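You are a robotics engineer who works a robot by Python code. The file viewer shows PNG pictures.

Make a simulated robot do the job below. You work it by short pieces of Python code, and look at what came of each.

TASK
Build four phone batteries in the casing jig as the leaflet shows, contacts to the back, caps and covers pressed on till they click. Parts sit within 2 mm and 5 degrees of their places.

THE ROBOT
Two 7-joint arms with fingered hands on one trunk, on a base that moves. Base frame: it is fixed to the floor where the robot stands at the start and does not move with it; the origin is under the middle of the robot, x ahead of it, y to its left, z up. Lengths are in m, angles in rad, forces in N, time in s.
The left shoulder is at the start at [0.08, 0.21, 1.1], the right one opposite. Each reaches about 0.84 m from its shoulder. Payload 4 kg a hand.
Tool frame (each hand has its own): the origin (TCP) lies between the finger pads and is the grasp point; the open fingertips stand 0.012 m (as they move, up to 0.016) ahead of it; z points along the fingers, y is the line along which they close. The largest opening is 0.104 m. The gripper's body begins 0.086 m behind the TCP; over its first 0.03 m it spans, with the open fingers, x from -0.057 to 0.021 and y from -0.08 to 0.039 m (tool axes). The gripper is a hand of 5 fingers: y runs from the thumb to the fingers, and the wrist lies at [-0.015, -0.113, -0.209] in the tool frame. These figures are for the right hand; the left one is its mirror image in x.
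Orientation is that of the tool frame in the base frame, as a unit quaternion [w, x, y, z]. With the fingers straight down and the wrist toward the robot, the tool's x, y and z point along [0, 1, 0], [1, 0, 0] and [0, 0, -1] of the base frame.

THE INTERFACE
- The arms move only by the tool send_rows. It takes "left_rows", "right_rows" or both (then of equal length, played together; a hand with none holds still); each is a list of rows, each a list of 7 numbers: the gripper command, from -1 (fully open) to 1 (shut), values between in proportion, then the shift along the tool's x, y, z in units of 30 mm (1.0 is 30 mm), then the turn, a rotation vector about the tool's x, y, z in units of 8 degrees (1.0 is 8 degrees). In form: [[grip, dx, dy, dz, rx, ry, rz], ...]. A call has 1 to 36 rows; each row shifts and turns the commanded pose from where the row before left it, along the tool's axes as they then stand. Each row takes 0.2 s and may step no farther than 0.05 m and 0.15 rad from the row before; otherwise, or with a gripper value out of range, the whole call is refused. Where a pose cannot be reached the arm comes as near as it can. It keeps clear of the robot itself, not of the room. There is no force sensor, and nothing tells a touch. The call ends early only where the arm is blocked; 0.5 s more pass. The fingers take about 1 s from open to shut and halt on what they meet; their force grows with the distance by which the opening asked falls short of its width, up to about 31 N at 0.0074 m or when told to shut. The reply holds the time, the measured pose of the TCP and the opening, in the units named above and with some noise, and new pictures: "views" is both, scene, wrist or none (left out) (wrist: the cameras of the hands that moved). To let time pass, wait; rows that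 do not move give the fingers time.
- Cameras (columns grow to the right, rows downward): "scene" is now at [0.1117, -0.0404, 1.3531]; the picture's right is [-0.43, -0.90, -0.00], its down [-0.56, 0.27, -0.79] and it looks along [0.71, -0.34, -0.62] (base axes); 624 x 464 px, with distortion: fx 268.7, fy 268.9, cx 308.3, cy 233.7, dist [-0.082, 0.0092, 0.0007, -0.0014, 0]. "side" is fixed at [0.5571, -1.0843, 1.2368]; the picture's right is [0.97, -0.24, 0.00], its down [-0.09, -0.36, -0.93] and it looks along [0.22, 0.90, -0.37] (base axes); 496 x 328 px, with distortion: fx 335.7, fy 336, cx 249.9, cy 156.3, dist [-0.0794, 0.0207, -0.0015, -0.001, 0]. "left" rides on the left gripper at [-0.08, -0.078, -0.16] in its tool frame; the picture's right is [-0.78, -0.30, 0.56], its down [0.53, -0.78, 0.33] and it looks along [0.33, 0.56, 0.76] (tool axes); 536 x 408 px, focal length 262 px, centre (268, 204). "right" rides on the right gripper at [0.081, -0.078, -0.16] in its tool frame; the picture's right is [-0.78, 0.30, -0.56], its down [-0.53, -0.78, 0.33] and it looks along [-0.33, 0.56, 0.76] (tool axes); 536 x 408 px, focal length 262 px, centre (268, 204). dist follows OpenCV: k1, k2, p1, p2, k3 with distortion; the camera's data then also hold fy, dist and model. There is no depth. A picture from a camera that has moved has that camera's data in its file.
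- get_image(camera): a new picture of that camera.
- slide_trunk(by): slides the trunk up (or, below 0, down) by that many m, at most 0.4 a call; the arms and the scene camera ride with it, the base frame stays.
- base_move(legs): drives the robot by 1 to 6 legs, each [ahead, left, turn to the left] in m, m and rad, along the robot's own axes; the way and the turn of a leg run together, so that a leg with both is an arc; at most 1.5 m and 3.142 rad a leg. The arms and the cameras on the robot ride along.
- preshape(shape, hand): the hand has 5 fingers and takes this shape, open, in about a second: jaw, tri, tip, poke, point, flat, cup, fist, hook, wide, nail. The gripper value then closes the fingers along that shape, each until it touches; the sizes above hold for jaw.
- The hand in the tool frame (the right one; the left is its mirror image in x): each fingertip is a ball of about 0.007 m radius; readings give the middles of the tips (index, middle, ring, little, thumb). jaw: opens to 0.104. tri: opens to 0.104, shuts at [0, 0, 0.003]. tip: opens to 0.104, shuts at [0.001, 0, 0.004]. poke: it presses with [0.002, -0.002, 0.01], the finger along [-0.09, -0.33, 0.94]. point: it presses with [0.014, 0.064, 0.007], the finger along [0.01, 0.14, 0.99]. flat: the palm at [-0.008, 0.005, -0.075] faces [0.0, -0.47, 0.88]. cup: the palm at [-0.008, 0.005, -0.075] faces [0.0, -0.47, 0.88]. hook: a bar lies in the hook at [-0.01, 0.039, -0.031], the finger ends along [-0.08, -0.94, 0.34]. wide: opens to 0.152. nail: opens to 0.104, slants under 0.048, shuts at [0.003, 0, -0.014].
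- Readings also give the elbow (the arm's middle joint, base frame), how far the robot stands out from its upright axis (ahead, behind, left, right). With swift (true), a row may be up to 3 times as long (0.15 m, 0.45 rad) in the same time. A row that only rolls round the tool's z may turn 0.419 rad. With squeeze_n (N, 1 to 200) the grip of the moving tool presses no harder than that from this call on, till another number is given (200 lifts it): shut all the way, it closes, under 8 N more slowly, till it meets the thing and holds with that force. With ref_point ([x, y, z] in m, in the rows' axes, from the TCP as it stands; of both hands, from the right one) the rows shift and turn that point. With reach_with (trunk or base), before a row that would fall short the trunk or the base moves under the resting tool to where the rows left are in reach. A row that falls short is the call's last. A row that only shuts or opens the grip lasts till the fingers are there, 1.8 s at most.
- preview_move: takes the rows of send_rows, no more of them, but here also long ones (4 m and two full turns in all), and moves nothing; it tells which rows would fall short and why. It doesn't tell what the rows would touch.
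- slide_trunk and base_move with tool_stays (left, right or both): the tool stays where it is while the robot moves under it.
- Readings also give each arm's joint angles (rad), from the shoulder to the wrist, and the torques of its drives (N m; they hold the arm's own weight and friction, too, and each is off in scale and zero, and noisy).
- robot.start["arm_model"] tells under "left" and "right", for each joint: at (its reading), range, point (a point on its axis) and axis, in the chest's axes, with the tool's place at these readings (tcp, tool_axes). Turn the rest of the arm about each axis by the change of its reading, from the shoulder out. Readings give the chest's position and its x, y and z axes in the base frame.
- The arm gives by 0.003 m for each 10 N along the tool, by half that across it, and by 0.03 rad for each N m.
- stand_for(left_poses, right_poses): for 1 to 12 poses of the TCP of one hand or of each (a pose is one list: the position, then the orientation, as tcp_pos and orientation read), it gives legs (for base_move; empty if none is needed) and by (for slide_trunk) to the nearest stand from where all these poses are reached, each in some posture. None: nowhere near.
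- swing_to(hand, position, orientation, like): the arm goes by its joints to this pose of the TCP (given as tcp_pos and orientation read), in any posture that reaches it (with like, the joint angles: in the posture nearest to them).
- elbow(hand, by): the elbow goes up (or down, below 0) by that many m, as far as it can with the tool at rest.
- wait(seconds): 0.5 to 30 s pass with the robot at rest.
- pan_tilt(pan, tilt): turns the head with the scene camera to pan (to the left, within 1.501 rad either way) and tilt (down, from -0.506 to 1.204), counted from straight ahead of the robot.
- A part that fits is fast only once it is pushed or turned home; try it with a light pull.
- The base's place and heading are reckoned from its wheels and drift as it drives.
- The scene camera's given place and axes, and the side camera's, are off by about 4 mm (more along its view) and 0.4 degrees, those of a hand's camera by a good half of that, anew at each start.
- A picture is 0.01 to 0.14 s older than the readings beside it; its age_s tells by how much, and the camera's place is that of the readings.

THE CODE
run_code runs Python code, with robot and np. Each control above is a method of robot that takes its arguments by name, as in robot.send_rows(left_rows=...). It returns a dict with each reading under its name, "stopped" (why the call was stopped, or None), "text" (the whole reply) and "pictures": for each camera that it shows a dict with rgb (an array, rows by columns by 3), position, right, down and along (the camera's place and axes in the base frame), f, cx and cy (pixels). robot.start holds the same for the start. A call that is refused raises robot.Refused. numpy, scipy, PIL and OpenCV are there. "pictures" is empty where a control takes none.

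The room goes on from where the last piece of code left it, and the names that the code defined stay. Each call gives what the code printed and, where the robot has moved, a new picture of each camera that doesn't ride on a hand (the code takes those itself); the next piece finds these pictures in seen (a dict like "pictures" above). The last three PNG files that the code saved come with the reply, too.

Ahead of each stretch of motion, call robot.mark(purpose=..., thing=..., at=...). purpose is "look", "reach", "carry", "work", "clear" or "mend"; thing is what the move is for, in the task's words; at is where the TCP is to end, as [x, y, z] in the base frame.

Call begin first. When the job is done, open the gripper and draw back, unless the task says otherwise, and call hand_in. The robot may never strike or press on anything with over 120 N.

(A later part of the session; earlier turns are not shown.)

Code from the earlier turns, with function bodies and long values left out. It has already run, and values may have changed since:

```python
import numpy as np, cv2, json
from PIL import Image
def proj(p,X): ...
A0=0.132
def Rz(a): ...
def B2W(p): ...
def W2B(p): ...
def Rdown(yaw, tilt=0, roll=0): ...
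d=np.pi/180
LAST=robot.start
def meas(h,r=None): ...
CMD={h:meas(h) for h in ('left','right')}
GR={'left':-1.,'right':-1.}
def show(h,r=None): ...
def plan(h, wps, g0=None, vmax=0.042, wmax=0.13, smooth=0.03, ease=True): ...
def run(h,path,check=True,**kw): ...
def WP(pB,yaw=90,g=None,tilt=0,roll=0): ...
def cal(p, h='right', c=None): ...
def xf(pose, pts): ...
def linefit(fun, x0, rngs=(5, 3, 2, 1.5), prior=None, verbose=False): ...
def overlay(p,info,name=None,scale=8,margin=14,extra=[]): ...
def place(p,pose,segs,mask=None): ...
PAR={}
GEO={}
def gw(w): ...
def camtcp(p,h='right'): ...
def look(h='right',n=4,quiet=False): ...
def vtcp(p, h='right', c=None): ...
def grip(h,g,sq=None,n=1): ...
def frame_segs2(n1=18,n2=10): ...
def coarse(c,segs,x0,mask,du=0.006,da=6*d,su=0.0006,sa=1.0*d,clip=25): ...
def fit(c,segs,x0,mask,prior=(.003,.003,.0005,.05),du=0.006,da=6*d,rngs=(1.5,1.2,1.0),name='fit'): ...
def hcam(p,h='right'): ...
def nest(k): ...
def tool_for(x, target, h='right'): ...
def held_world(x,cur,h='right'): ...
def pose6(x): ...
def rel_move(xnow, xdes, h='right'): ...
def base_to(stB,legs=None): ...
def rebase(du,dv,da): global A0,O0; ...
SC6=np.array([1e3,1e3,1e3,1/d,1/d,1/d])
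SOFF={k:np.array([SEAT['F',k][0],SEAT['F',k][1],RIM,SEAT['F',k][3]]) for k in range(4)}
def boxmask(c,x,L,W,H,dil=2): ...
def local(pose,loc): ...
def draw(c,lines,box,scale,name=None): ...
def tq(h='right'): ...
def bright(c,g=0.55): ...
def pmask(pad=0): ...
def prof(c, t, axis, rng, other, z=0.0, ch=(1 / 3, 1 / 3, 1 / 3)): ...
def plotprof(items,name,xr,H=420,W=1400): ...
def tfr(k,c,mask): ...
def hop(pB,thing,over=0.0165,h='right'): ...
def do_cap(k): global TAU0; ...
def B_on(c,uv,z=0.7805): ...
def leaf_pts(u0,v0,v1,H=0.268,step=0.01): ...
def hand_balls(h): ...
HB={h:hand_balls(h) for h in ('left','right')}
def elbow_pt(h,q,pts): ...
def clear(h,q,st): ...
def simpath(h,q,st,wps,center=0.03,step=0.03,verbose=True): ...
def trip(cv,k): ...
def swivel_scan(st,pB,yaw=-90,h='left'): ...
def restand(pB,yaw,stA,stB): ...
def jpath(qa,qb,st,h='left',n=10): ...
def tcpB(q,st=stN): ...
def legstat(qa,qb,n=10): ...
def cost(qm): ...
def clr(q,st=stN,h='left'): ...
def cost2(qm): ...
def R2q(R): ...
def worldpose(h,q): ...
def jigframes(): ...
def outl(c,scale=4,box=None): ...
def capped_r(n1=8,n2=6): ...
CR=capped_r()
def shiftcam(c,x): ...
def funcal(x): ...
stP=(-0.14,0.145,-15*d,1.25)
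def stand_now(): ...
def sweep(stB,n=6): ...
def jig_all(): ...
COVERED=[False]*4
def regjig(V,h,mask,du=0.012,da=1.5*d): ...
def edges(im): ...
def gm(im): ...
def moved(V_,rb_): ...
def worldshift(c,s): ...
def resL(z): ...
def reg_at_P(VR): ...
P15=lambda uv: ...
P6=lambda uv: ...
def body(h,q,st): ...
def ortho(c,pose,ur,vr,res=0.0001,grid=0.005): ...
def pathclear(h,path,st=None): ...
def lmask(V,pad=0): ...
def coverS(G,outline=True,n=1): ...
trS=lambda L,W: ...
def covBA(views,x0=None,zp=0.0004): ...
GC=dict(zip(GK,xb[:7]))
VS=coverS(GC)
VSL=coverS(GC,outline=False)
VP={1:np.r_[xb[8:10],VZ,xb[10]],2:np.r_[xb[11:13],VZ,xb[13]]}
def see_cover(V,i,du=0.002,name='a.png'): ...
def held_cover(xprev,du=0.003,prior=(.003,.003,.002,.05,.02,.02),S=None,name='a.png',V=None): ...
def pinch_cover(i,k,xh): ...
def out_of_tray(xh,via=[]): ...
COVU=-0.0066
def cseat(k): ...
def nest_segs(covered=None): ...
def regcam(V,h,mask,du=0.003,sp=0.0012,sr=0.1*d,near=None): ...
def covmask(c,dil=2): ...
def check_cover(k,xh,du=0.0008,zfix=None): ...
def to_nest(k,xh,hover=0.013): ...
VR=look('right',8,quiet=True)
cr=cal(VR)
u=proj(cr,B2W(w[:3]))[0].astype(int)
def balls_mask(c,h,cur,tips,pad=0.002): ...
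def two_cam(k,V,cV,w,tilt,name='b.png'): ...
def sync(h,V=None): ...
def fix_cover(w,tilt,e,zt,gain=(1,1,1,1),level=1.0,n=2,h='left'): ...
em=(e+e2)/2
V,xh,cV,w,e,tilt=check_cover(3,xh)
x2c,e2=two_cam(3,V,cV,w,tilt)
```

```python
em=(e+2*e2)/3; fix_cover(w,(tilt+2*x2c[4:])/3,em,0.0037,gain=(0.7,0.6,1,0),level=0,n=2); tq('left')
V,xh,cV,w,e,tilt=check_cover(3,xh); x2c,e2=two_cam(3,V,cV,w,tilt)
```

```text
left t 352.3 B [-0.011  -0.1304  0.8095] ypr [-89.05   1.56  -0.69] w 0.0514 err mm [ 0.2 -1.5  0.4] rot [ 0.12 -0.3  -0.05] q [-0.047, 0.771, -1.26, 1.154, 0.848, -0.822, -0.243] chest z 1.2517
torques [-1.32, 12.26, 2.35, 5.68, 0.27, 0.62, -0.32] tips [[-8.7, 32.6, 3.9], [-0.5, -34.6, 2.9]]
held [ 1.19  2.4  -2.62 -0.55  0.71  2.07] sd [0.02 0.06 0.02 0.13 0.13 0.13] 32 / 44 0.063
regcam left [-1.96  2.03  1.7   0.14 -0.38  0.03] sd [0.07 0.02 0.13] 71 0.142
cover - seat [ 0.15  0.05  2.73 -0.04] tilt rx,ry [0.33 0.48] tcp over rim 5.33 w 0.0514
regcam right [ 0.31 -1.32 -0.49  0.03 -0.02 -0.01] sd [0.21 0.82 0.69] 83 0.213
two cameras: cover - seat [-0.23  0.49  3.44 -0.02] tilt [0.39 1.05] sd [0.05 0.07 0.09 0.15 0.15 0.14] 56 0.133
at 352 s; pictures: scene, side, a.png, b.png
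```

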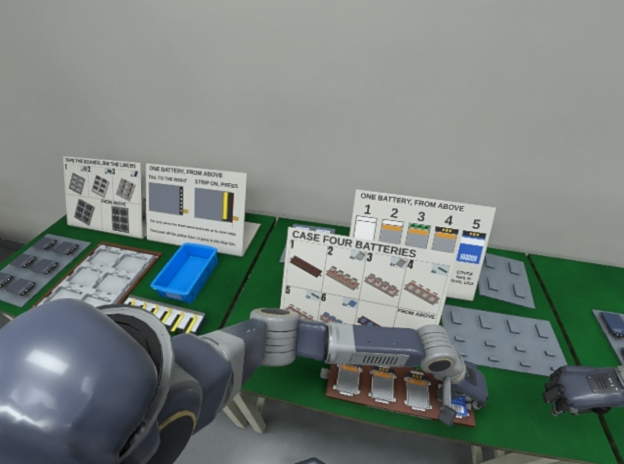

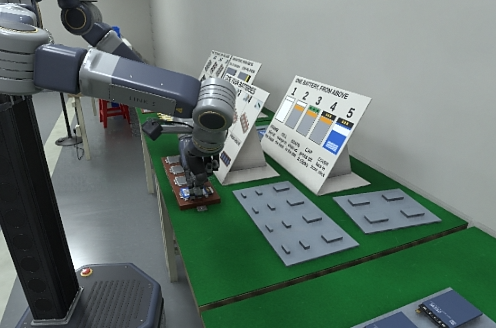

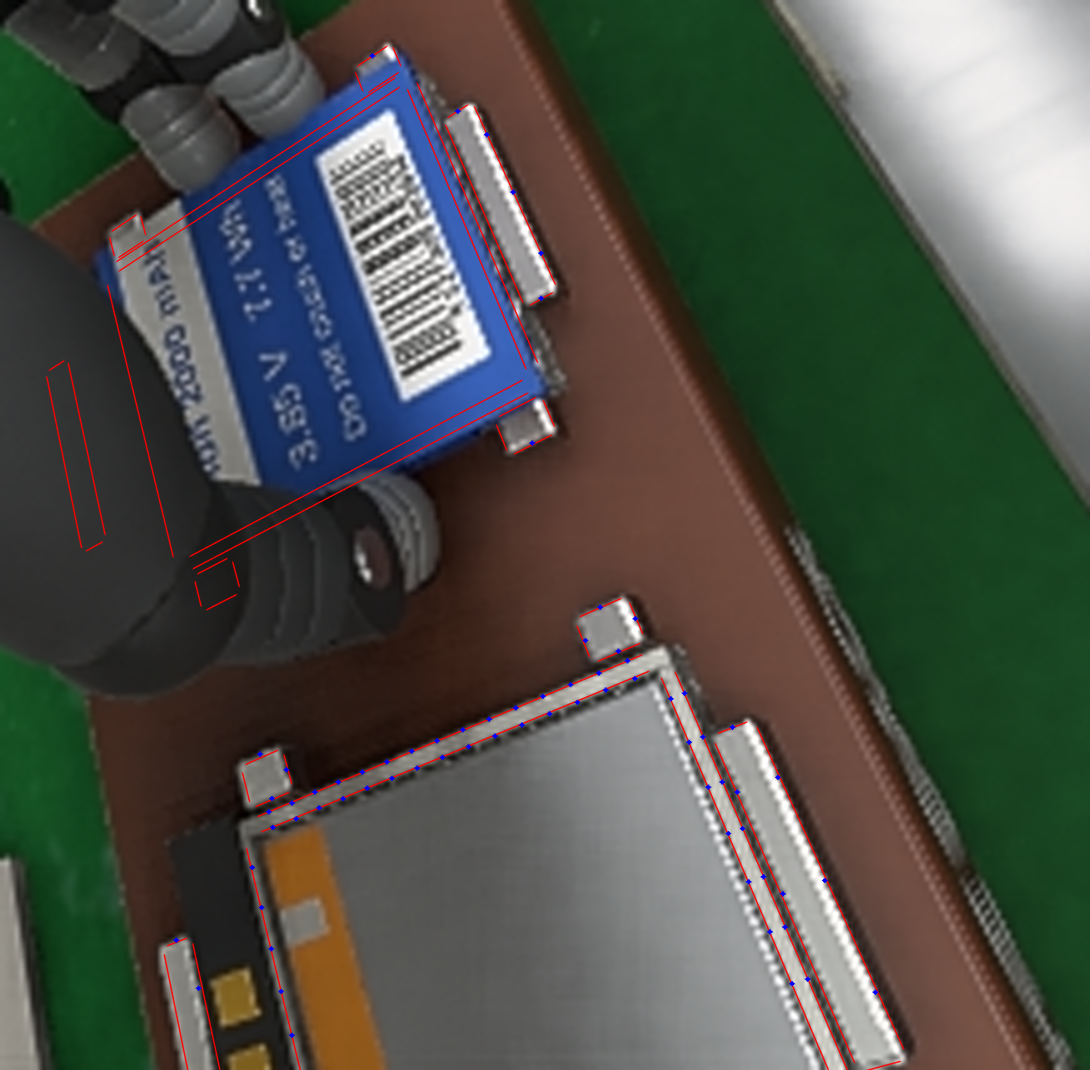

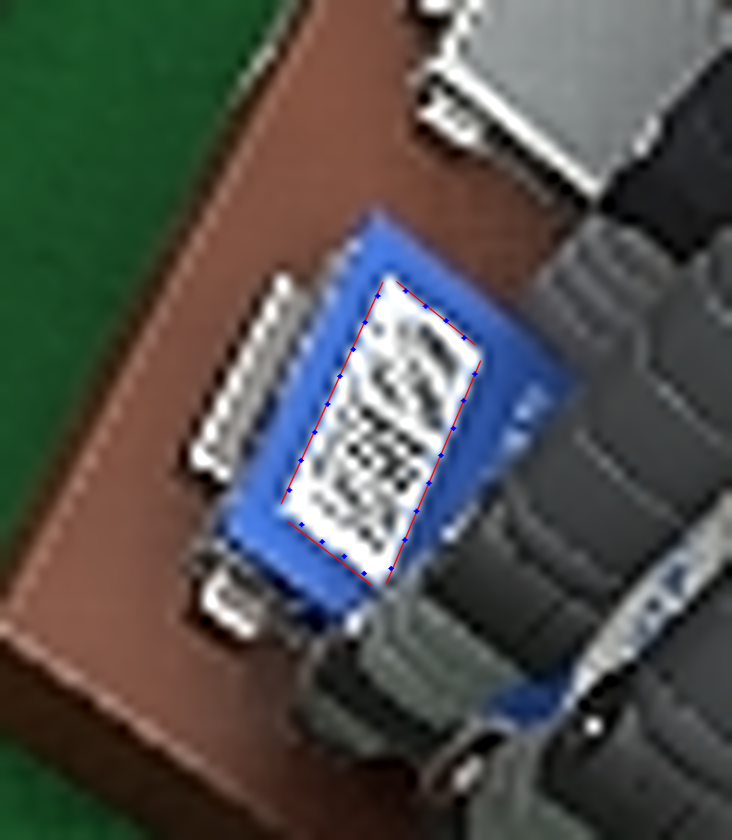

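```python
def lying(k,z0=0.002,V=None):
    V=V or look('left',8,quiet=True); t=cseat(k)+[0,0,z0,0]; mL_=lmask(V,1)
    c,info=regcam(V,'left',lmask(V,2)|boxmask(cal(V,'left'),t,0.067,0.057,0.003,2)|covmask(cal(V,'left')))
    x,i=fit(c,VSL,np.r_[t,0,0],mL_,prior=(.002,.002,.00003,.03,.006,.006),du=0.002,da=1*d,name='lying',rngs=(1.3,1.0))
    print('at nominal height: cover - seat',((x[:4]-cseat(k))*SC6[:4]).round(2),'tilt',(x[4:]/d).round(2))
    u=proj(c,B2W(t[:3]))[0].astype(int); Image.fromarray(draw(bright(c,0.6),[],(u[0]-62,u[1]-62,u[0]+72,u[1]+62),9)).save('a.png')
    return V,c,x
robot.mark(purpose='clear',thing='cover on frame 4',at=(CMD['left'][0]+[0,0,0.02]).tolist())
grip('left',gw(0.064)); V,cV,x=lying(3); x2c,e2=two_cam(3,V,cV,x[:4],x[4:])
```

```text
left t 353.6 B [-0.0105 -0.1306  0.8098] ypr [-89.05   1.56  -0.69] w 0.0649 err mm [ 0.7 -1.7  0.7] rot [ 0.12 -0.3  -0.05] q [-0.047, 0.773, -1.258, 1.152, 0.85, -0.824, -0.243] chest z 1.2517
regcam left [-1.98  2.    1.72  0.13 -0.4   0.02] sd [0.09 0.04 0.3 ] 70 0.127
lying [  -9.03 -128.95  804.39    0.58    1.02    0.6 ] sd [0.03 0.08 0.03 0.17 0.21 0.15] 34 / 44 0.126
at nominal height: cover - seat [0.12 0.12 1.99 0.3 ] tilt [1.02 0.6 ]
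regcam right [ 0.26 -1.35 -0.54  0.03 -0.02 -0.01] sd [0.25 1.   0.84] 82 0.255
two cameras: cover - seat [0.05 0.25 2.16 0.28] tilt [0.99 0.85] sd [0.04 0.06 0.08 0.12 0.13 0.1 ] 58 0.114
at 354 s; pictures: scene, side, a.png, b.png
```

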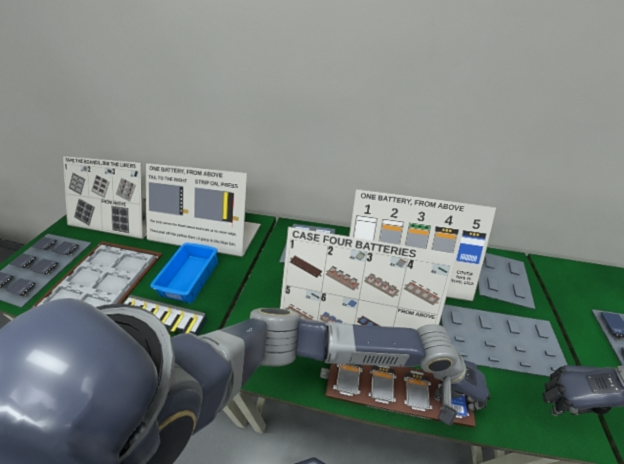

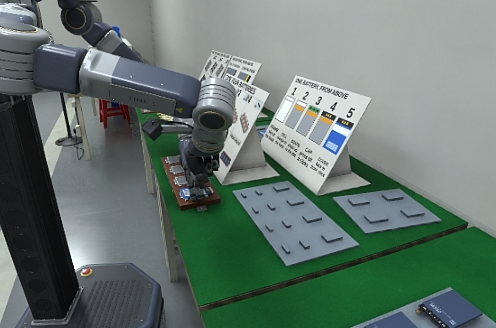

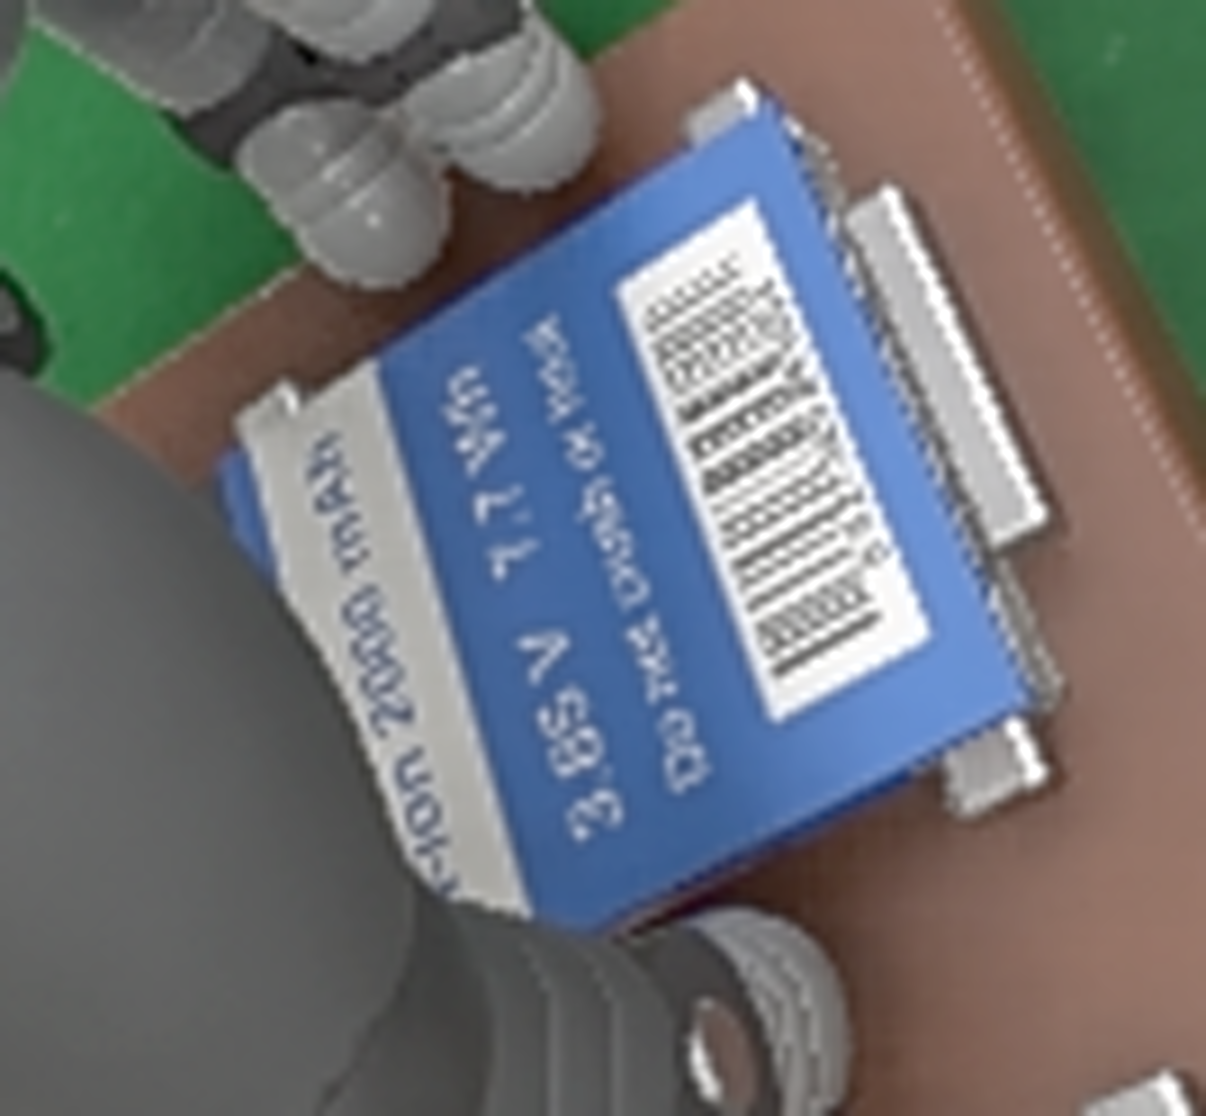

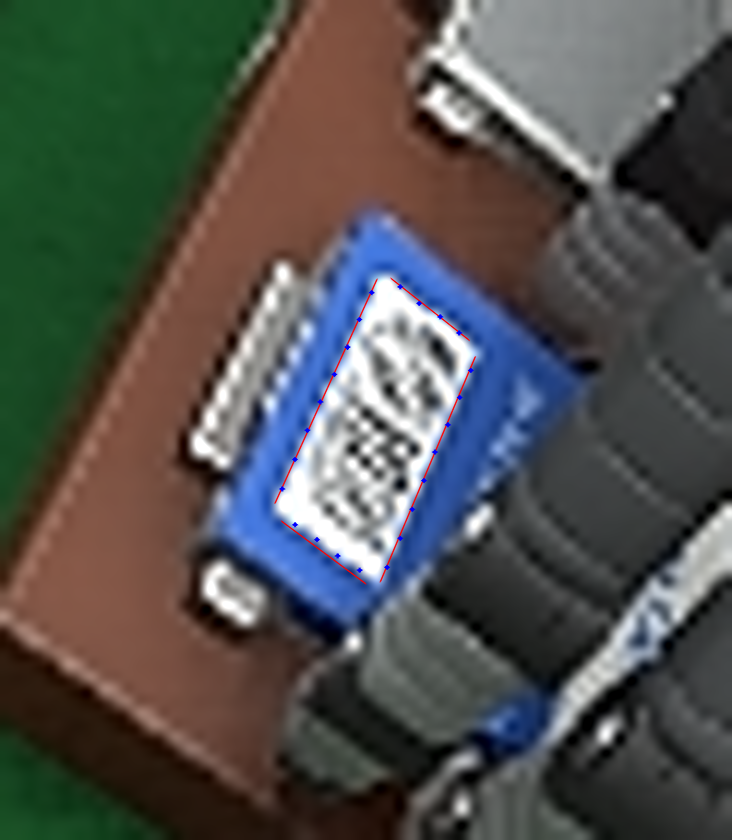

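```python
COVERED[3]=True
def back_to_lane(i):
    sync('left'); p,R=CMD['left']; pB=W2B(p); g=gw(0.064)
    path=plan('left',[(p+[0,0,0.012],R),(p+[0,0,0.024],R)],vmax=0.013,ease=False); CM=CMD['left']; CMD['left']=(path[-1][0],R)
    path+=plan('left',[WP([-0.008,0.34,0.835],-90,roll=-0.5),WP([0.03,0.43,0.838],-90,roll=-0.5),WP([0.095,0.446,0.84],-89,roll=-0.5)],smooth=0.02,vmax=0.042); CMD['left']=CM
    robot.mark(purpose='reach',thing='cover %d'%i,at=B2W(VP[i][:3]+[0,0,0.002]).tolist())
    assert pathclear('left',path)>0.02; run('left',path)
back_to_lane(2)
VR=look('right',10,quiet=True); cr,inf=regcam(VR,'right',pmask(1)|covmask(cal(VR)),near=cseat(3)[:3]+[0,0.03,0],du=0.002)
x,i=linefit(lambda x:place(cr,x,VS,pmask(1)),np.r_[cseat(3)+[0,0,0.0022,0],0,0],rngs=(1.5,1.0),prior=np.array([.002,.002,.00003,.02,.004,.004])); print(((x[:4]-cseat(3))*SC6[:4]).round(2),(x[4:]/d).round(2),i['n'],i['rms'])
u=proj(cr,B2W(cseat(3)[:3]))[0].astype(int); Image.fromarray(draw(bright(cr,0.7),[],(u[0]-45,u[1]-38,u[0]+50,u[1]+40),13)).save('a.png')
Image.fromarray(ortho(bright(cr,0.7),cseat(3)+[0,0,0.002,0],(-0.045,0.055),(-0.04,0.04),res=0.0001)).save('b.png')
```

```text
clearance 0.05 ('hand', 'box') joint margin 0.04 end q [ 1.51  1.04 -1.59  1.19  1.74 -1.4  -1.68]
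left t 358.6 B [0.093  0.4451 0.8439] ypr [-89.29  -0.04  -0.57] w 0.065 err mm [-2.  -0.9  3.9] rot [-0.07  0.04 -0.29] q [1.518, 1.073, -1.634, 1.213, 1.787, -1.372, -1.677] chest z 1.2503
regcam right [-0.35  0.19 -0.91  0.07 -0.02 -0.01] sd [0.17 0.5  0.43] 180 0.227
[ 0.09  0.27  2.2  -0.  ] [0.3  0.73] 82 0.148
at 359 s; pictures: scene, side, a.png, b.png
```

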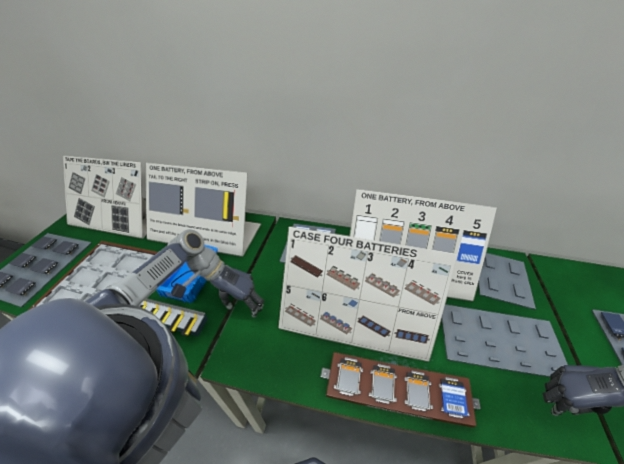

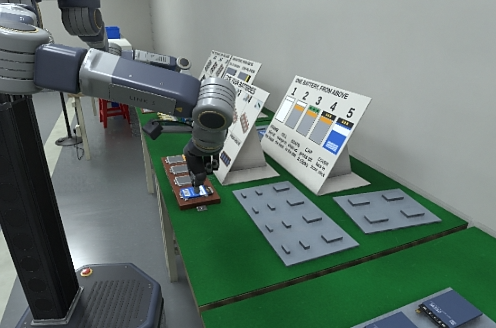

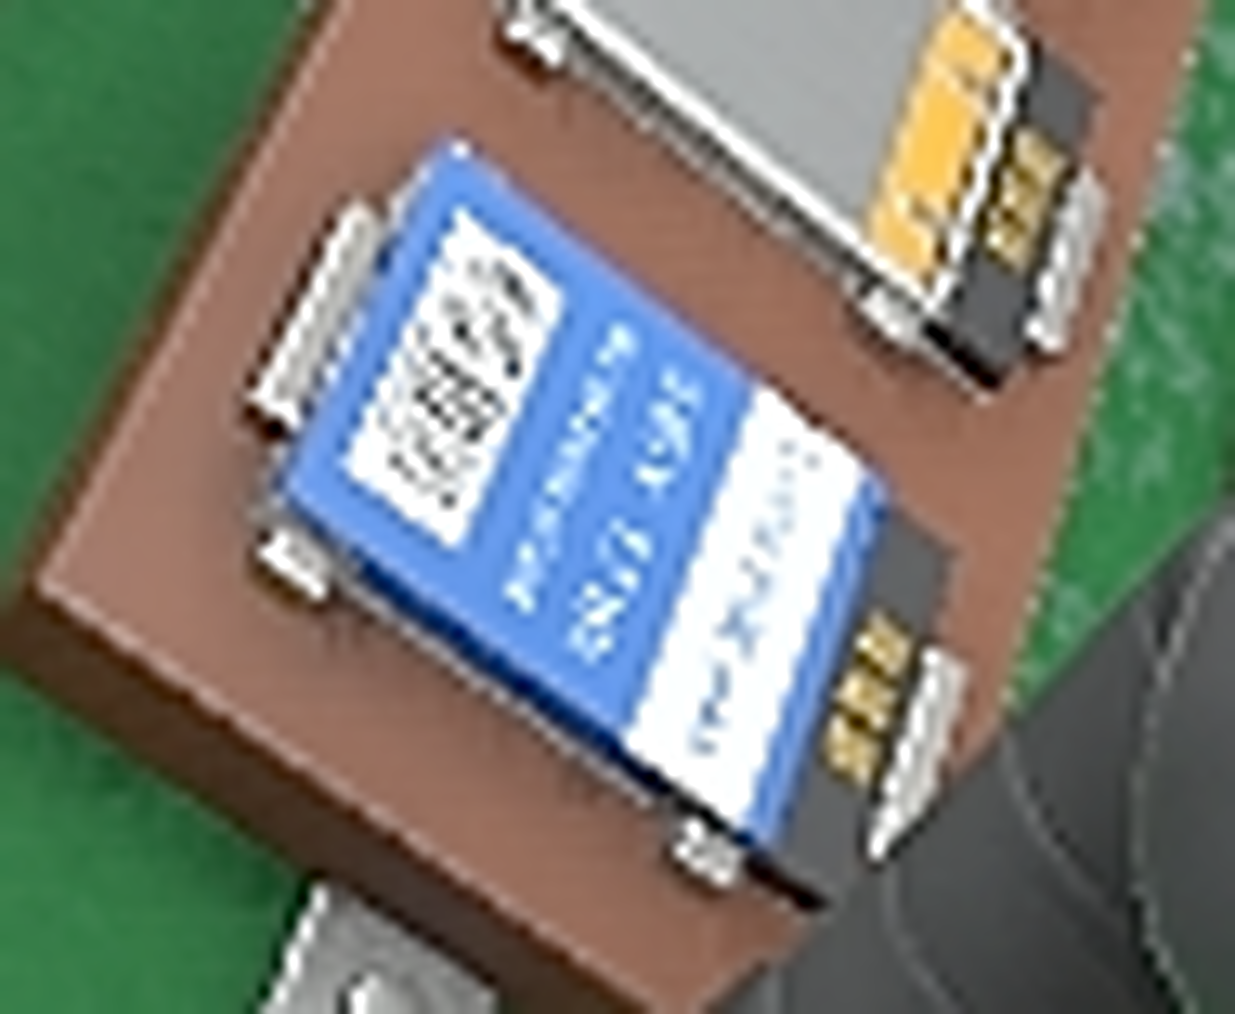

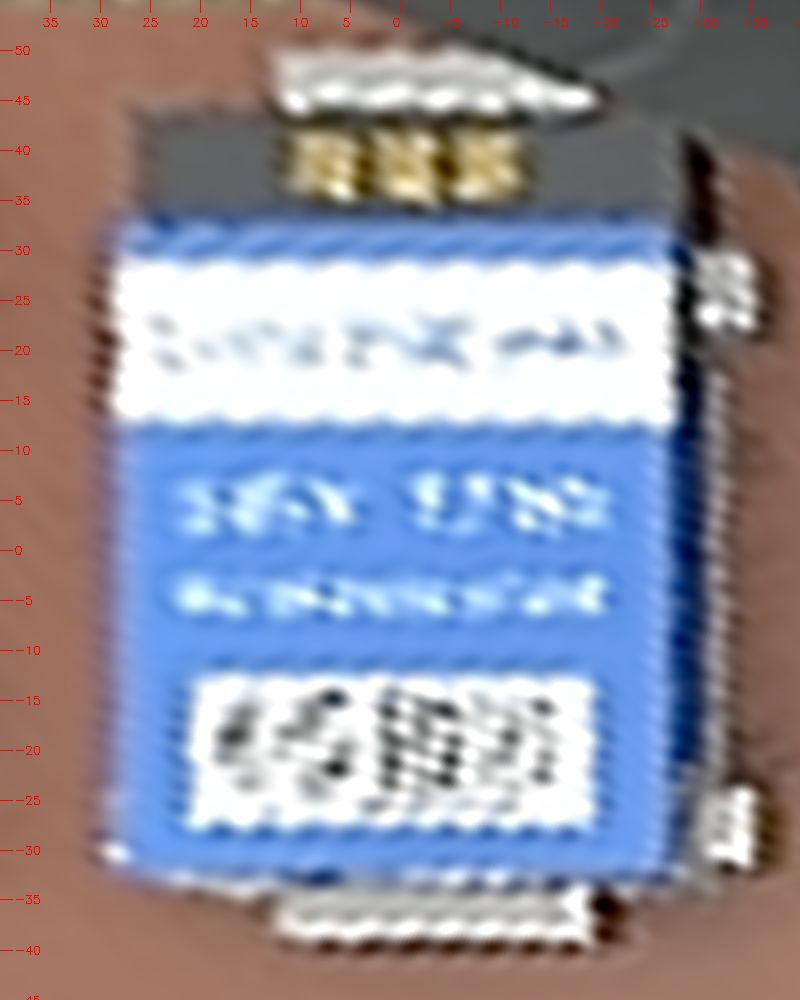

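```python
def jig_all():
    segs=[]
    for pose,S in [(nest(k)+SOFF[k],CR) for k in range(4) if not COVERED[k]]+[GEO['J'](PAR)]:
        A=W2B(xf(pose,[s[0] for s in S])); B=W2B(xf(pose,[s[1] for s in S])); segs+=[(A[i],B[i])+tuple(s[2:]) for i,s in enumerate(S)]
    return segs
def drive_P():
    s=sweep(stP); print(s); assert s[0]>0.015
    base_to(stP); VR=look('right',6,quiet=True); rb=reg_at_P(VR); rebase(*rb); sync('left'); print(LAST['time'],np.round(stand_now(),4)); show('left')
def to_cover(i,via=[],off=(0,0)):
    t=local(VP[i],[off[0],off[1],0]); yw=-90+t[3]/d+0.6
    path=plan('left',via+[WP([t[0]-0.006,t[1]+0.006,t[2]+0.036],yw,roll=-0.6),WP([t[0],t[1],t[2]+0.018],yw,roll=-0.6)],smooth=0.02)
    assert pathclear('left',path)>0.012; run('left',path); V=look('left',8); sync('left',V); return see_cover(V,i,du=0.004)[0]
drive_P(); xh=to_cover(2)
```

```text
(np.float64(0.044), 'hand', 'L1', 'left', np.float64(0.17))
left t 361.2 B [0.3338 0.4419 0.841 ] ypr [-89.17  -0.04  -0.57] w 0.065 err mm [-2.  -0.9  3.9] rot [-0.07  0.04 -0.29] q [1.518, 1.073, -1.634, 1.213, 1.787, -1.372, -1.679] chest z 1.25
right t 361.2 B [ 0.212  -0.3065  0.8996] ypr [90.02 -0.24 -0.1 ] w 0.0002 err mm [1.9 2.2 1.8] rot [ 0.07 -0.18  0.01] q [1.042, 1.368, -1.792, 1.03, 2.136, -1.475, -1.941] chest z 1.25
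base B [-0.14   0.144  0.   ] -15.10906020568045
bench shift [-1.76 -0.77 -0.05] turn -0.01 85 0.198
361.2 [-0.138   0.145  -0.2636  1.25  ]
left t 361.2 B [0.3354 0.4427 0.841 ] ypr [-89.16  -0.04  -0.57] w 0.065 err mm [0. 0. 0.] rot [0. 0. 0.] q [1.518, 1.073, -1.634, 1.213, 1.787, -1.372, -1.679] chest z 1.25
clearance 0.051 ('hand', 'L2') joint margin 0.38 end q [ 1.12  0.98 -1.58  1.16  1.68 -1.13 -1.38]
left t 363.3 B [0.3983 0.2918 0.8142] ypr [-87.21   0.18  -0.59] w 0.065 err mm [0.7 1.5 0.9] rot [ 0.02 -0.17  0.01] q [1.138, 0.991, -1.606, 1.173, 1.702, -1.119, -1.384] chest z 1.2496
cam tcp [0.3979 0.2918 0.8147] [-87.21   0.11  -0.53] minus read [-0.39  0.02  0.49] minus cmd [0.35 1.55 1.35] tips [[-0.0091, 0.0383, 0.0039], [0.008, 0.0394, 0.0045]] [0.0001, -0.0401, 0.0031]
in hand [ -0.51   0.19 -19.37  -0.58   0.55   0.13] sd [0.04 0.05 0.09 0.05 0.05 0.05] 71 / 82 0.047
   by reading [ -0.66  -1.32 -19.12  -0.61   0.56   0.14]
at 363 s; pictures: scene, side, a.png
```

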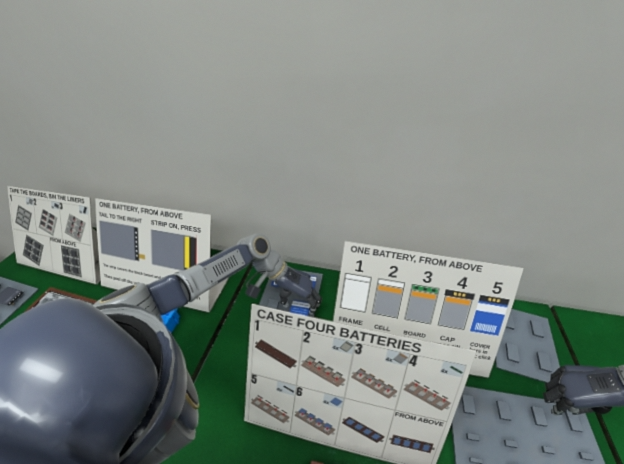

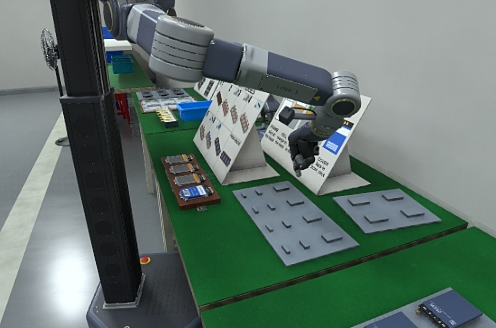

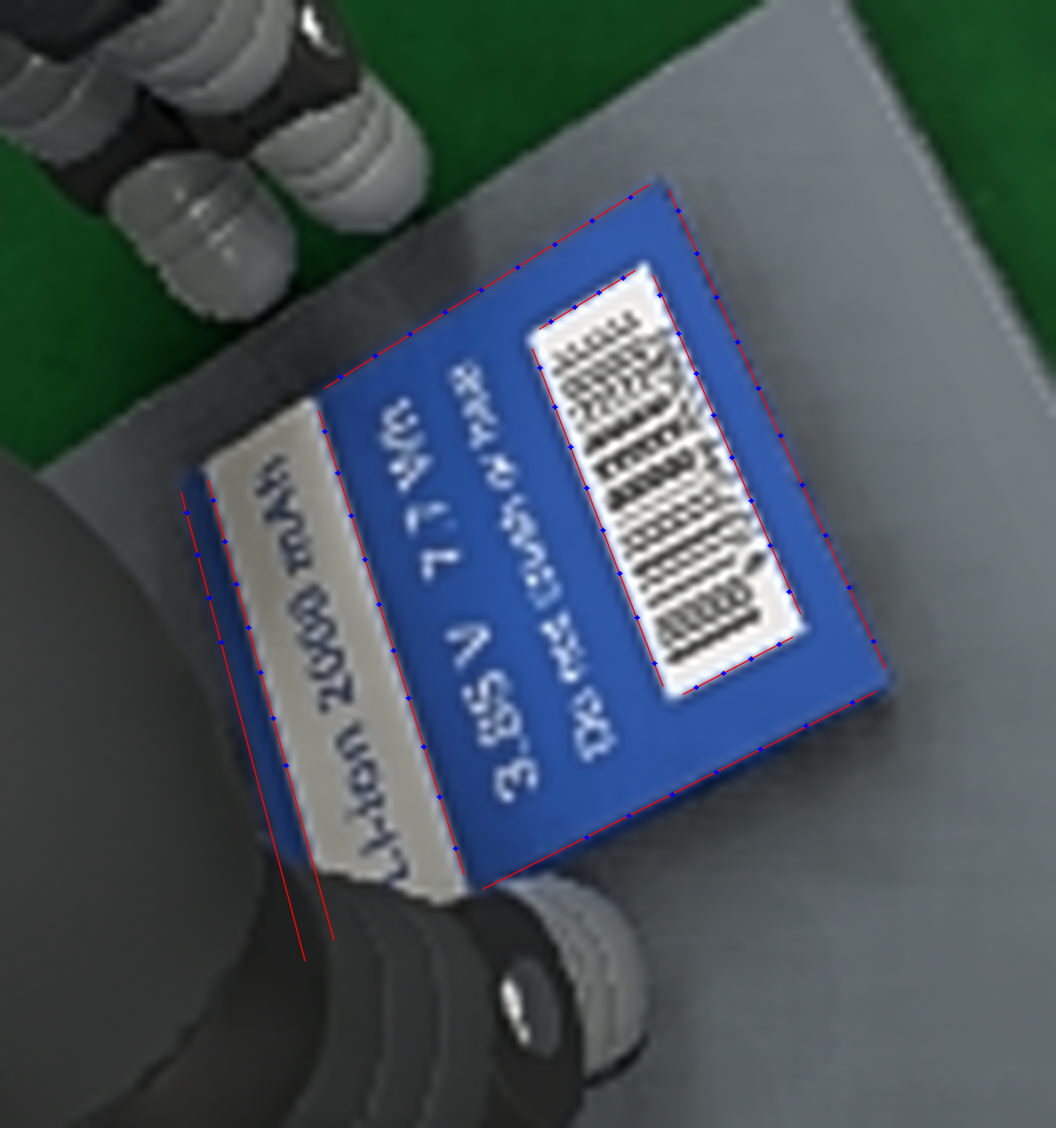

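```python
def down_cover(i,xh,off=(0,0)):
    des=np.array([-off[0],0.001-off[1],-0.0021,-0.6*d,0.6*d,0]); pW,R=rel_move(xh,des,'left')
    path=plan('left',[(pW,R)],vmax=0.008); run('left',path); tq('left'); V=look('left',8); return see_cover(V,i)[0]
xh=down_cover(2,xh); ZH=xh[2]
if -0.0028<xh[2]<-0.0012: xh=pinch_cover(2,2,xh)
```

```text
left t 364.4 B [0.3981 0.2883 0.7975] ypr [-87.21   0.18  -0.59] w 0.0651 err mm [ 0.4 -2.5  0.3] rot [ 0.02 -0.16 -0.01] q [1.115, 0.962, -1.602, 1.126, 1.693, -1.101, -1.415] chest z 1.2496
torques [-1.36, 11.77, 2.68, 4.16, 0.66, 0.19, -0.29] tips [[-9.1, 38.3, 3.9], [0.1, -40.1, 3.1]]
cam tcp [0.3957 0.2885 0.7988] [-87.31   0.13  -0.51] minus read [-2.47  0.21  1.28] minus cmd [-2.04 -2.31  1.59] tips [[-0.0091, 0.0383, 0.0039], [0.008, 0.0394, 0.0045]] [0.0001, -0.0401, 0.0031]
in hand [-0.92  3.12 -2.69 -0.58  0.53  0.12] sd [0.04 0.05 0.09 0.05 0.05 0.05] 61 / 82 0.07
   by reading [ 0.76  1.87 -2.78 -0.55  0.54  0.15]
left t 365.3 B [0.3978 0.2887 0.7976] ypr [-87.21   0.19  -0.48] w 0.053 err mm [ 0.1 -2.2  0.4] rot [ 0.13 -0.17 -0.01] q [1.117, 0.962, -1.604, 1.129, 1.691, -1.101, -1.415] chest z 1.2496
torques [-1.12, 11.32, 2.2, 4.04, 0.62, 0.04, -0.28] tips [[-8.7, 30.7, 3.9], [0.1, -37.2, 3.4]]
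held [-0.62  3.18 -2.94 -0.83  0.47  0.13] sd [0.1  0.14 0.22 0.11 0.23 0.17] 51 / 82 0.062
left t 366.5 B [0.3995 0.2893 0.8096] ypr [-87.21  -0.28  -0.55] w 0.0514 err mm [ 1.8 -1.5  0.4] rot [ 0.04  0.29 -0.02] q [1.119, 0.979, -1.592, 1.147, 1.695, -1.124, -1.391] chest z 1.2496
torques [-1.26, 12.16, 3.13, 4.23, 0.92, 0.01, -0.31] tips [[-9.0, 29.8, 3.9], [0.1, -37.2, 3.4]]
held [-0.3   3.36 -3.35 -0.84  0.45 -0.01] sd [0.11 0.17 0.24 0.12 0.26 0.2 ] 49 / 82 0.077
at 366 s; pictures: scene, side, a.png
```

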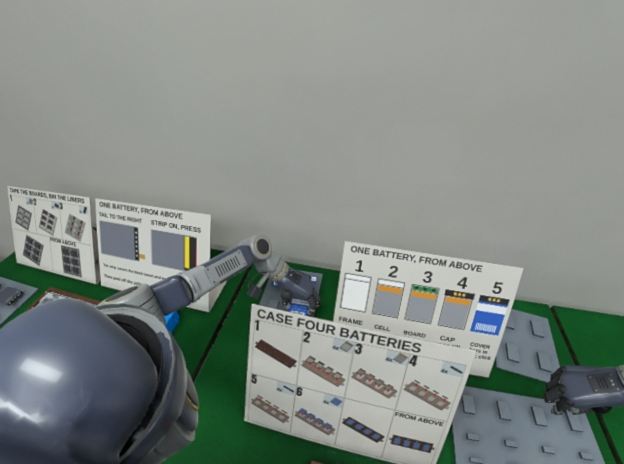

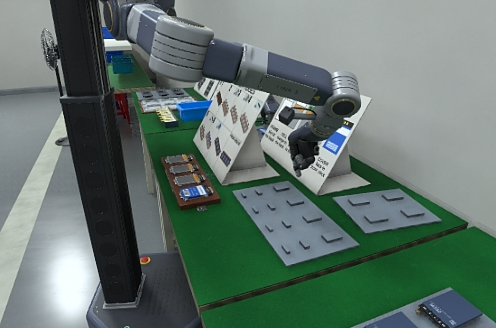

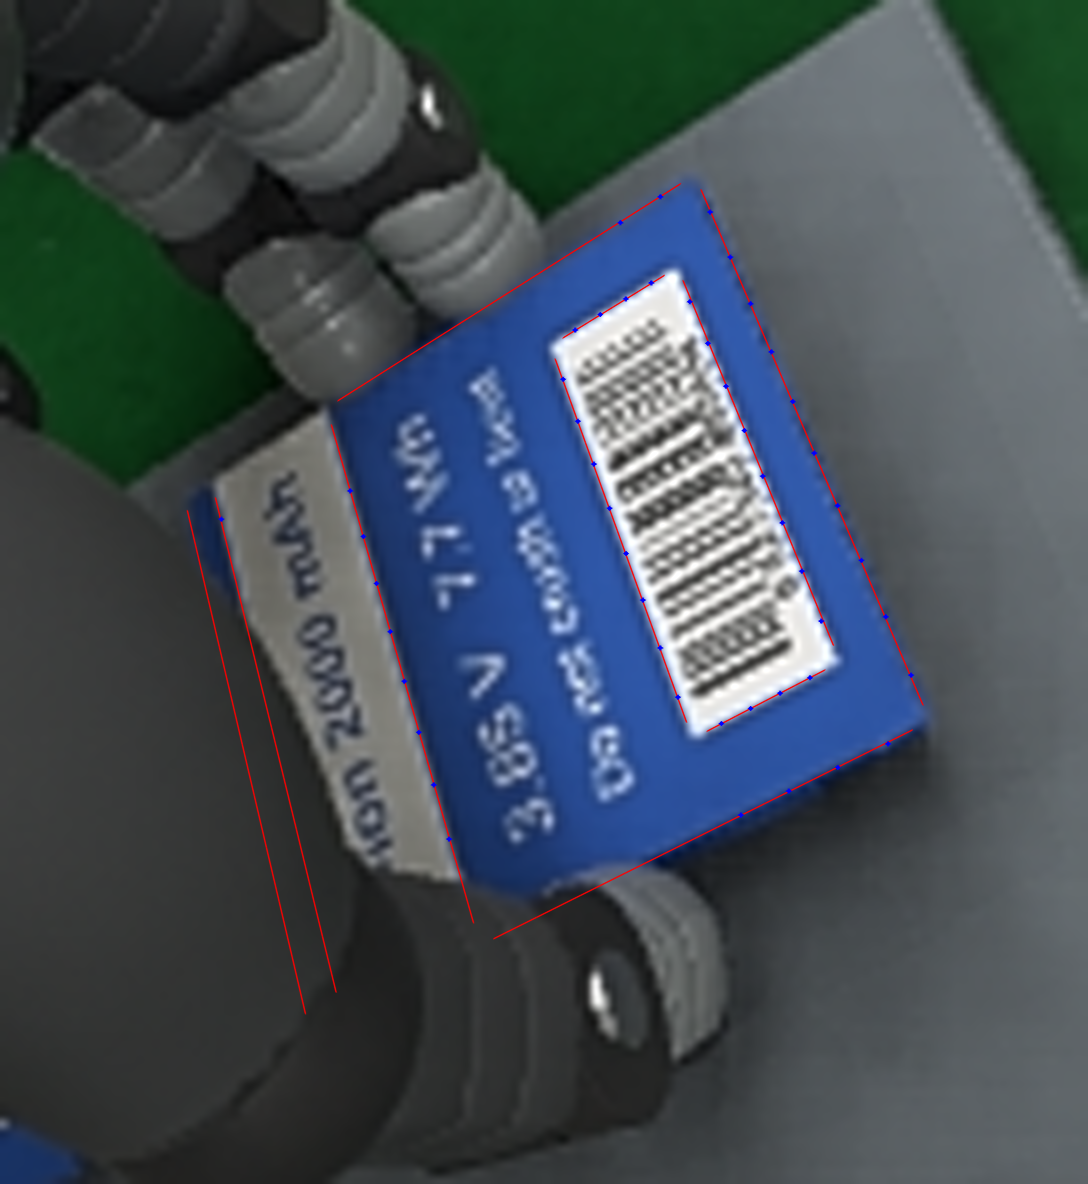

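```python
def regjig(V,h,mask,du=0.012,da=1.5*d):
    c=cal(V,h); segs=jig_all(); cen=np.mean([s[0] for s in segs],0); segs=[(s[0]-cen,s[1]-cen)+tuple(s[2:]) for s in segs]
    for k in range(4):
        if COVERED[k]:
            t=cseat(k)+[0,0,0.002,0]; A=W2B(xf(t,[s[0] for s in VSL])); B=W2B(xf(t,[s[1] for s in VSL])); segs+=[(A[i]-cen,B[i]-cen)+tuple(s[2:]) for i,s in enumerate(VSL)]
    x1=coarse(c,segs,np.r_[cen,0],mask,du,da,su=0.0008,sa=0.3*d) if du else np.r_[cen,0]
    x,info=linefit(lambda x:place(c,x,segs,mask),x1,rngs=(1.5,1.2,1.0),prior=np.array([.01,.01,.001,.05]))
    t=x[:3]-Rz(x[3])@cen; print(h,'jig shift',((x[:3]-cen)*1e3).round(2),'turn',round(x[3]/d,2),info['n'],'/',info['N'],info['rms']); return (t[0],t[1],x[3]),info
def deliver(k,xh,via=[]):
    V,xh=out_of_tray(xh,via); sync('left',V); xh[2]=-0.0021
    V,xh,i=held_cover(xh,du=0.0006,prior=(.002,.002,.00003,.03,.004,.004),S=VSL,name=None)
    to_nest(k,xh,hover=0.0125); V,xh,cV,w,e,tilt=check_cover(k,xh); sync('left',V); x2c,e2=two_cam(k,V,cV,w,tilt)
    return V,xh,cV,w,e,tilt,x2c,e2
V,xh,cV,w,e,tilt,x2c,e2=deliver(2,xh)
```

```text
clearance 0.049 ('hand', 'L3') joint margin 0.36 end q [ 1.51  1.02 -1.6   1.17  1.73 -1.4  -1.72]
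left t 368.5 B [0.3342 0.4463 0.826 ] ypr [-89.74  -0.06  -0.8 ] w 0.0514 err mm [-0.8 -0.7  0. ] rot [-0.3   0.06  0.26] q [1.513, 1.044, -1.635, 1.166, 1.773, -1.372, -1.73] chest z 1.2505
held [-0.74  3.86 -2.43 -0.72  0.86  0.38] sd [0.16 0.23 0.34 0.18 0.34 0.26] 49 / 82 0.121
(np.float64(0.043), 'hand', 'L1', 'left', np.float64(0.83))
left t 370.9 B [0.0934 0.4492 0.8268] ypr [-89.39  -0.16  -0.68] w 0.0514 err mm [-0.8 -0.7 -0. ] rot [-0.3   0.05  0.26] q [1.51, 1.044, -1.635, 1.166, 1.772, -1.372, -1.728] chest z 1.2516
right t 370.9 B [-0.0231 -0.304   0.8996] ypr [90.49 -0.13 -0.22] w 0.0002 err mm [0.9 1.2 1.2] rot [ 0.07 -0.17  0.01] q [1.04, 1.368, -1.792, 1.026, 2.136, -1.475, -1.943] chest z 1.2516
base B [-0.378  0.143  0.   ] -14.757636455576732
held [-0.79  3.97 -2.32 -0.62  0.99  0.51] sd [0.13 0.19 0.27 0.14 0.27 0.21] 49 / 82 0.085
right jig shift [ 1.37  2.4  -0.65] turn 0.15 229 / 256 0.211
370.9 [-0.3793  0.1417 -0.2602  1.2516]
left t 370.9 B [0.0932 0.4465 0.8268] ypr [-89.55  -0.16  -0.68] w 0.0514 err mm [-0.8 -0.7 -0. ] rot [-0.3   0.05  0.26] q [1.51, 1.044, -1.635, 1.166, 1.772, -1.372, -1.728] chest z 1.2516
held [-0.84  4.17 -2.11 -0.55  1.15  0.88] sd [0.02 0.07 0.02 0.13 0.15 0.14] 33 / 44 0.119
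clearance 0.048 ('hand', 'L1') joint margin 0.05 end q [ 0.35  0.65 -1.42  1.45  0.84 -0.92 -0.34]
left t 375.1 B [-0.0079 -0.0497  0.8168] ypr [-89.2    0.85  -0.87] w 0.0514 err mm [ 0.3 -1.6 -0.3] rot [ 0.28  0.03 -0.02] q [0.351, 0.681, -1.45, 1.445, 0.853, -0.908, -0.319] chest z 1.2497
held [-0.66  4.37 -2.11 -0.45  1.42  1.11] sd [0.03 0.07 0.03 0.16 0.18 0.14] 33 / 44 0.126
regcam left [-2.15  1.55  1.57  0.07 -0.05  0.05] sd [0.1  0.05 0.22] 103 0.287
cover - seat [ 2.97 -1.97 10.16 -0.01] tilt rx,ry [0.64 0.29] tcp over rim 12.35 w 0.0514
regcam right [-0.58 -0.84  0.27  0.02 -0.07 -0.05] sd [0.22 1.03 0.66] 102 0.293
two cameras: cover - seat [ 2.76 -1.66 10.62  0.02] tilt [0.68 0.76] sd [0.04 0.07 0.08 0.14 0.15 0.13] 58 0.134
at 375 s; pictures: scene, side, a.png, b.png
```

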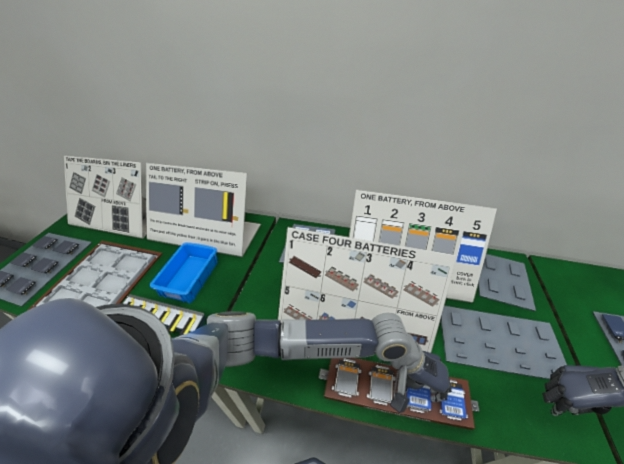

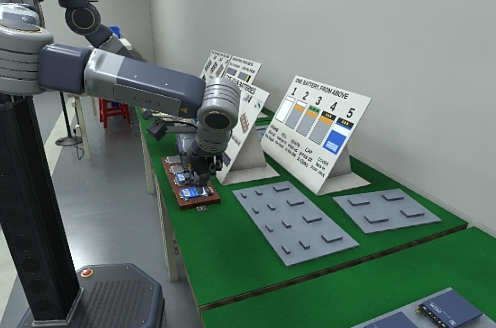

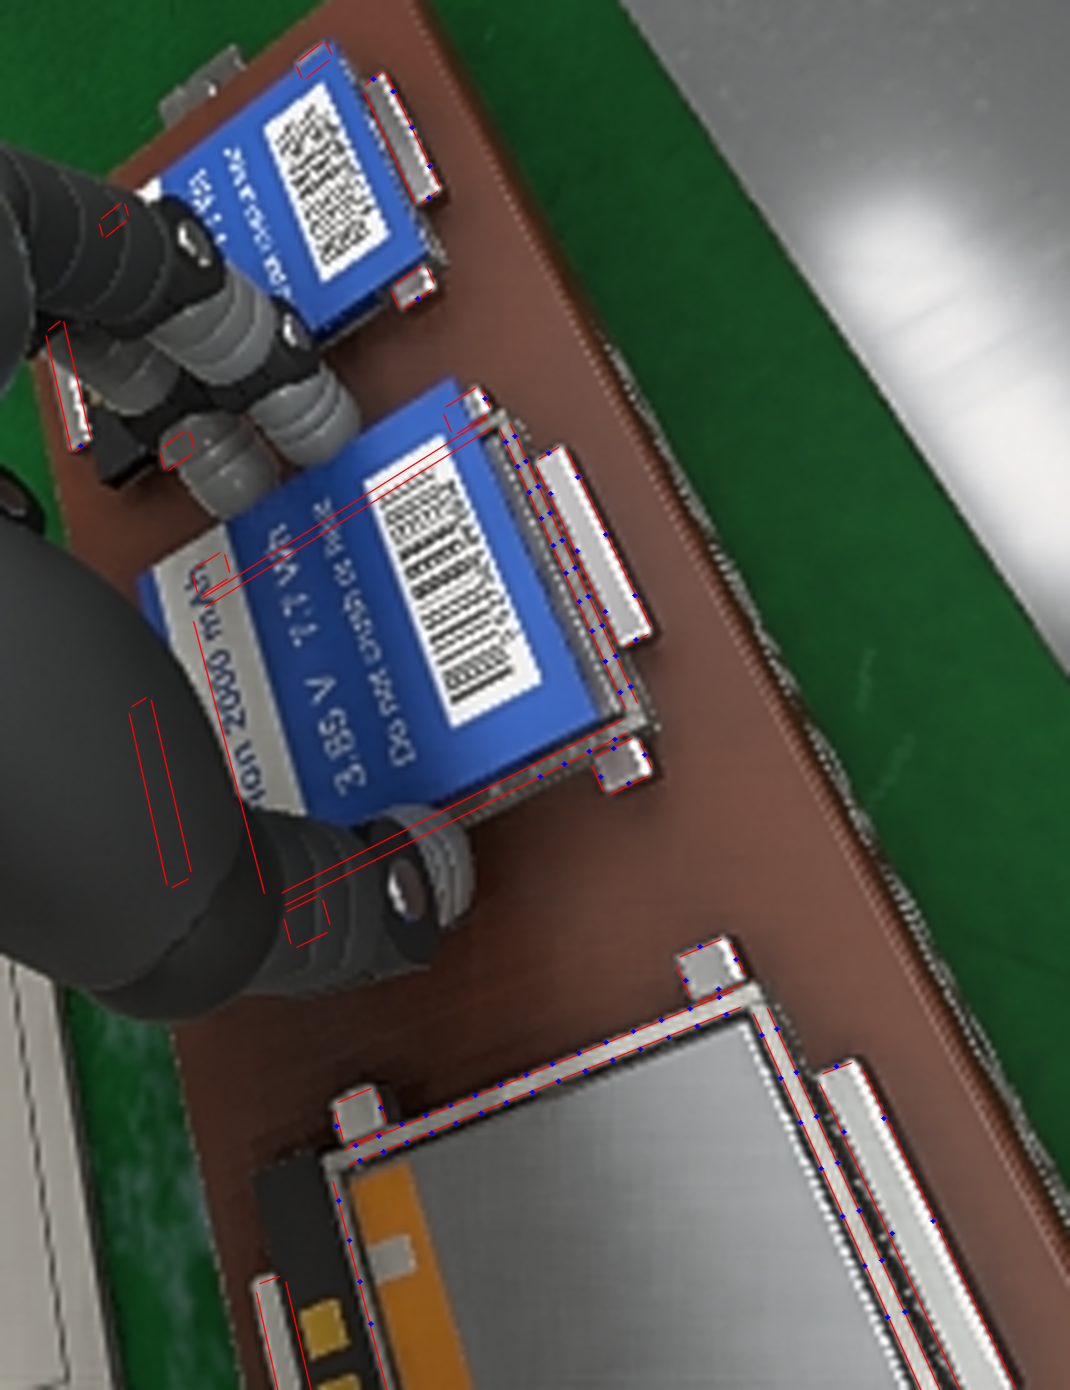

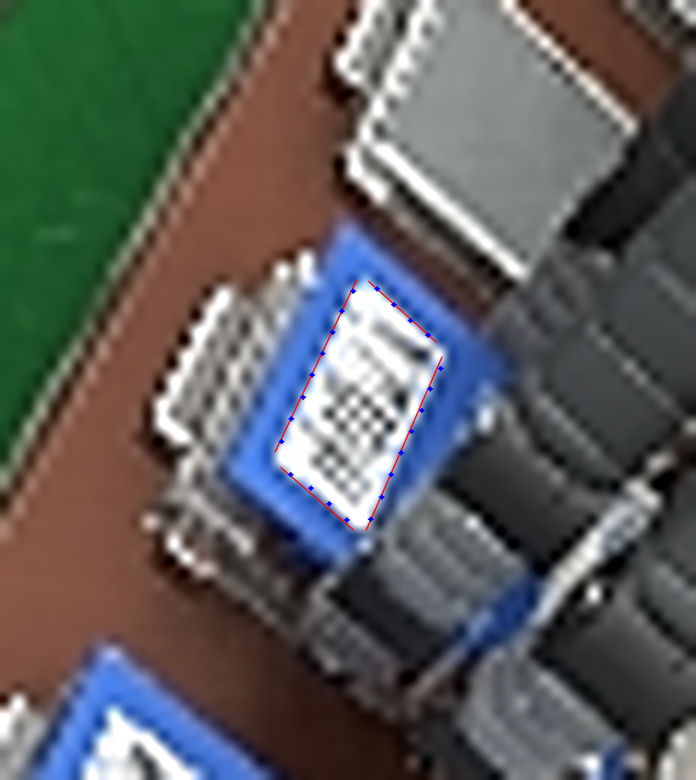

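```python
TB=np.array([0.8,0.8])*d
em=(e+2*e2)/3; fix_cover(w,(tilt+2*x2c[4:])/3-TB,em,0.0056,gain=(0.9,0.8,1,0.9),level=0.8,n=3)
V,xh,cV,w,e,tilt=check_cover(2,xh); x2c,e2=two_cam(2,V,cV,w,tilt)
```

```text
left t 376.6 B [-0.0109 -0.0474  0.812 ] ypr [-89.2    0.73  -0.98] w 0.0514 err mm [ 0.2 -0.1  0.6] rot [-0.26 -0.12  0.02] q [0.37, 0.667, -1.468, 1.45, 0.846, -0.897, -0.325] chest z 1.2498
held [-0.66  4.4  -2.12 -0.39  1.5   1.16] sd [0.02 0.06 0.02 0.13 0.15 0.12] 34 / 44 0.111
regcam left [-1.51  0.64  1.97  0.19 -0.07  0.06] sd [0.12 0.06 0.28] 70 0.265
cover - seat [ 0.24  0.45  5.81 -0.01] tilt rx,ry [0.55 0.38] tcp over rim 8.01 w 0.0514
regcam right [-0.52 -0.85  0.15 -0.02 -0.08 -0.07] sd [0.23 1.01 0.65] 86 0.298
two cameras: cover - seat [ 0.11  0.68  6.14 -0.04] tilt [0.53 0.78] sd [0.09 0.14 0.17 0.25 0.26 0.24] 58 0.239
at 377 s; pictures: scene, side, a.png, b.png
```

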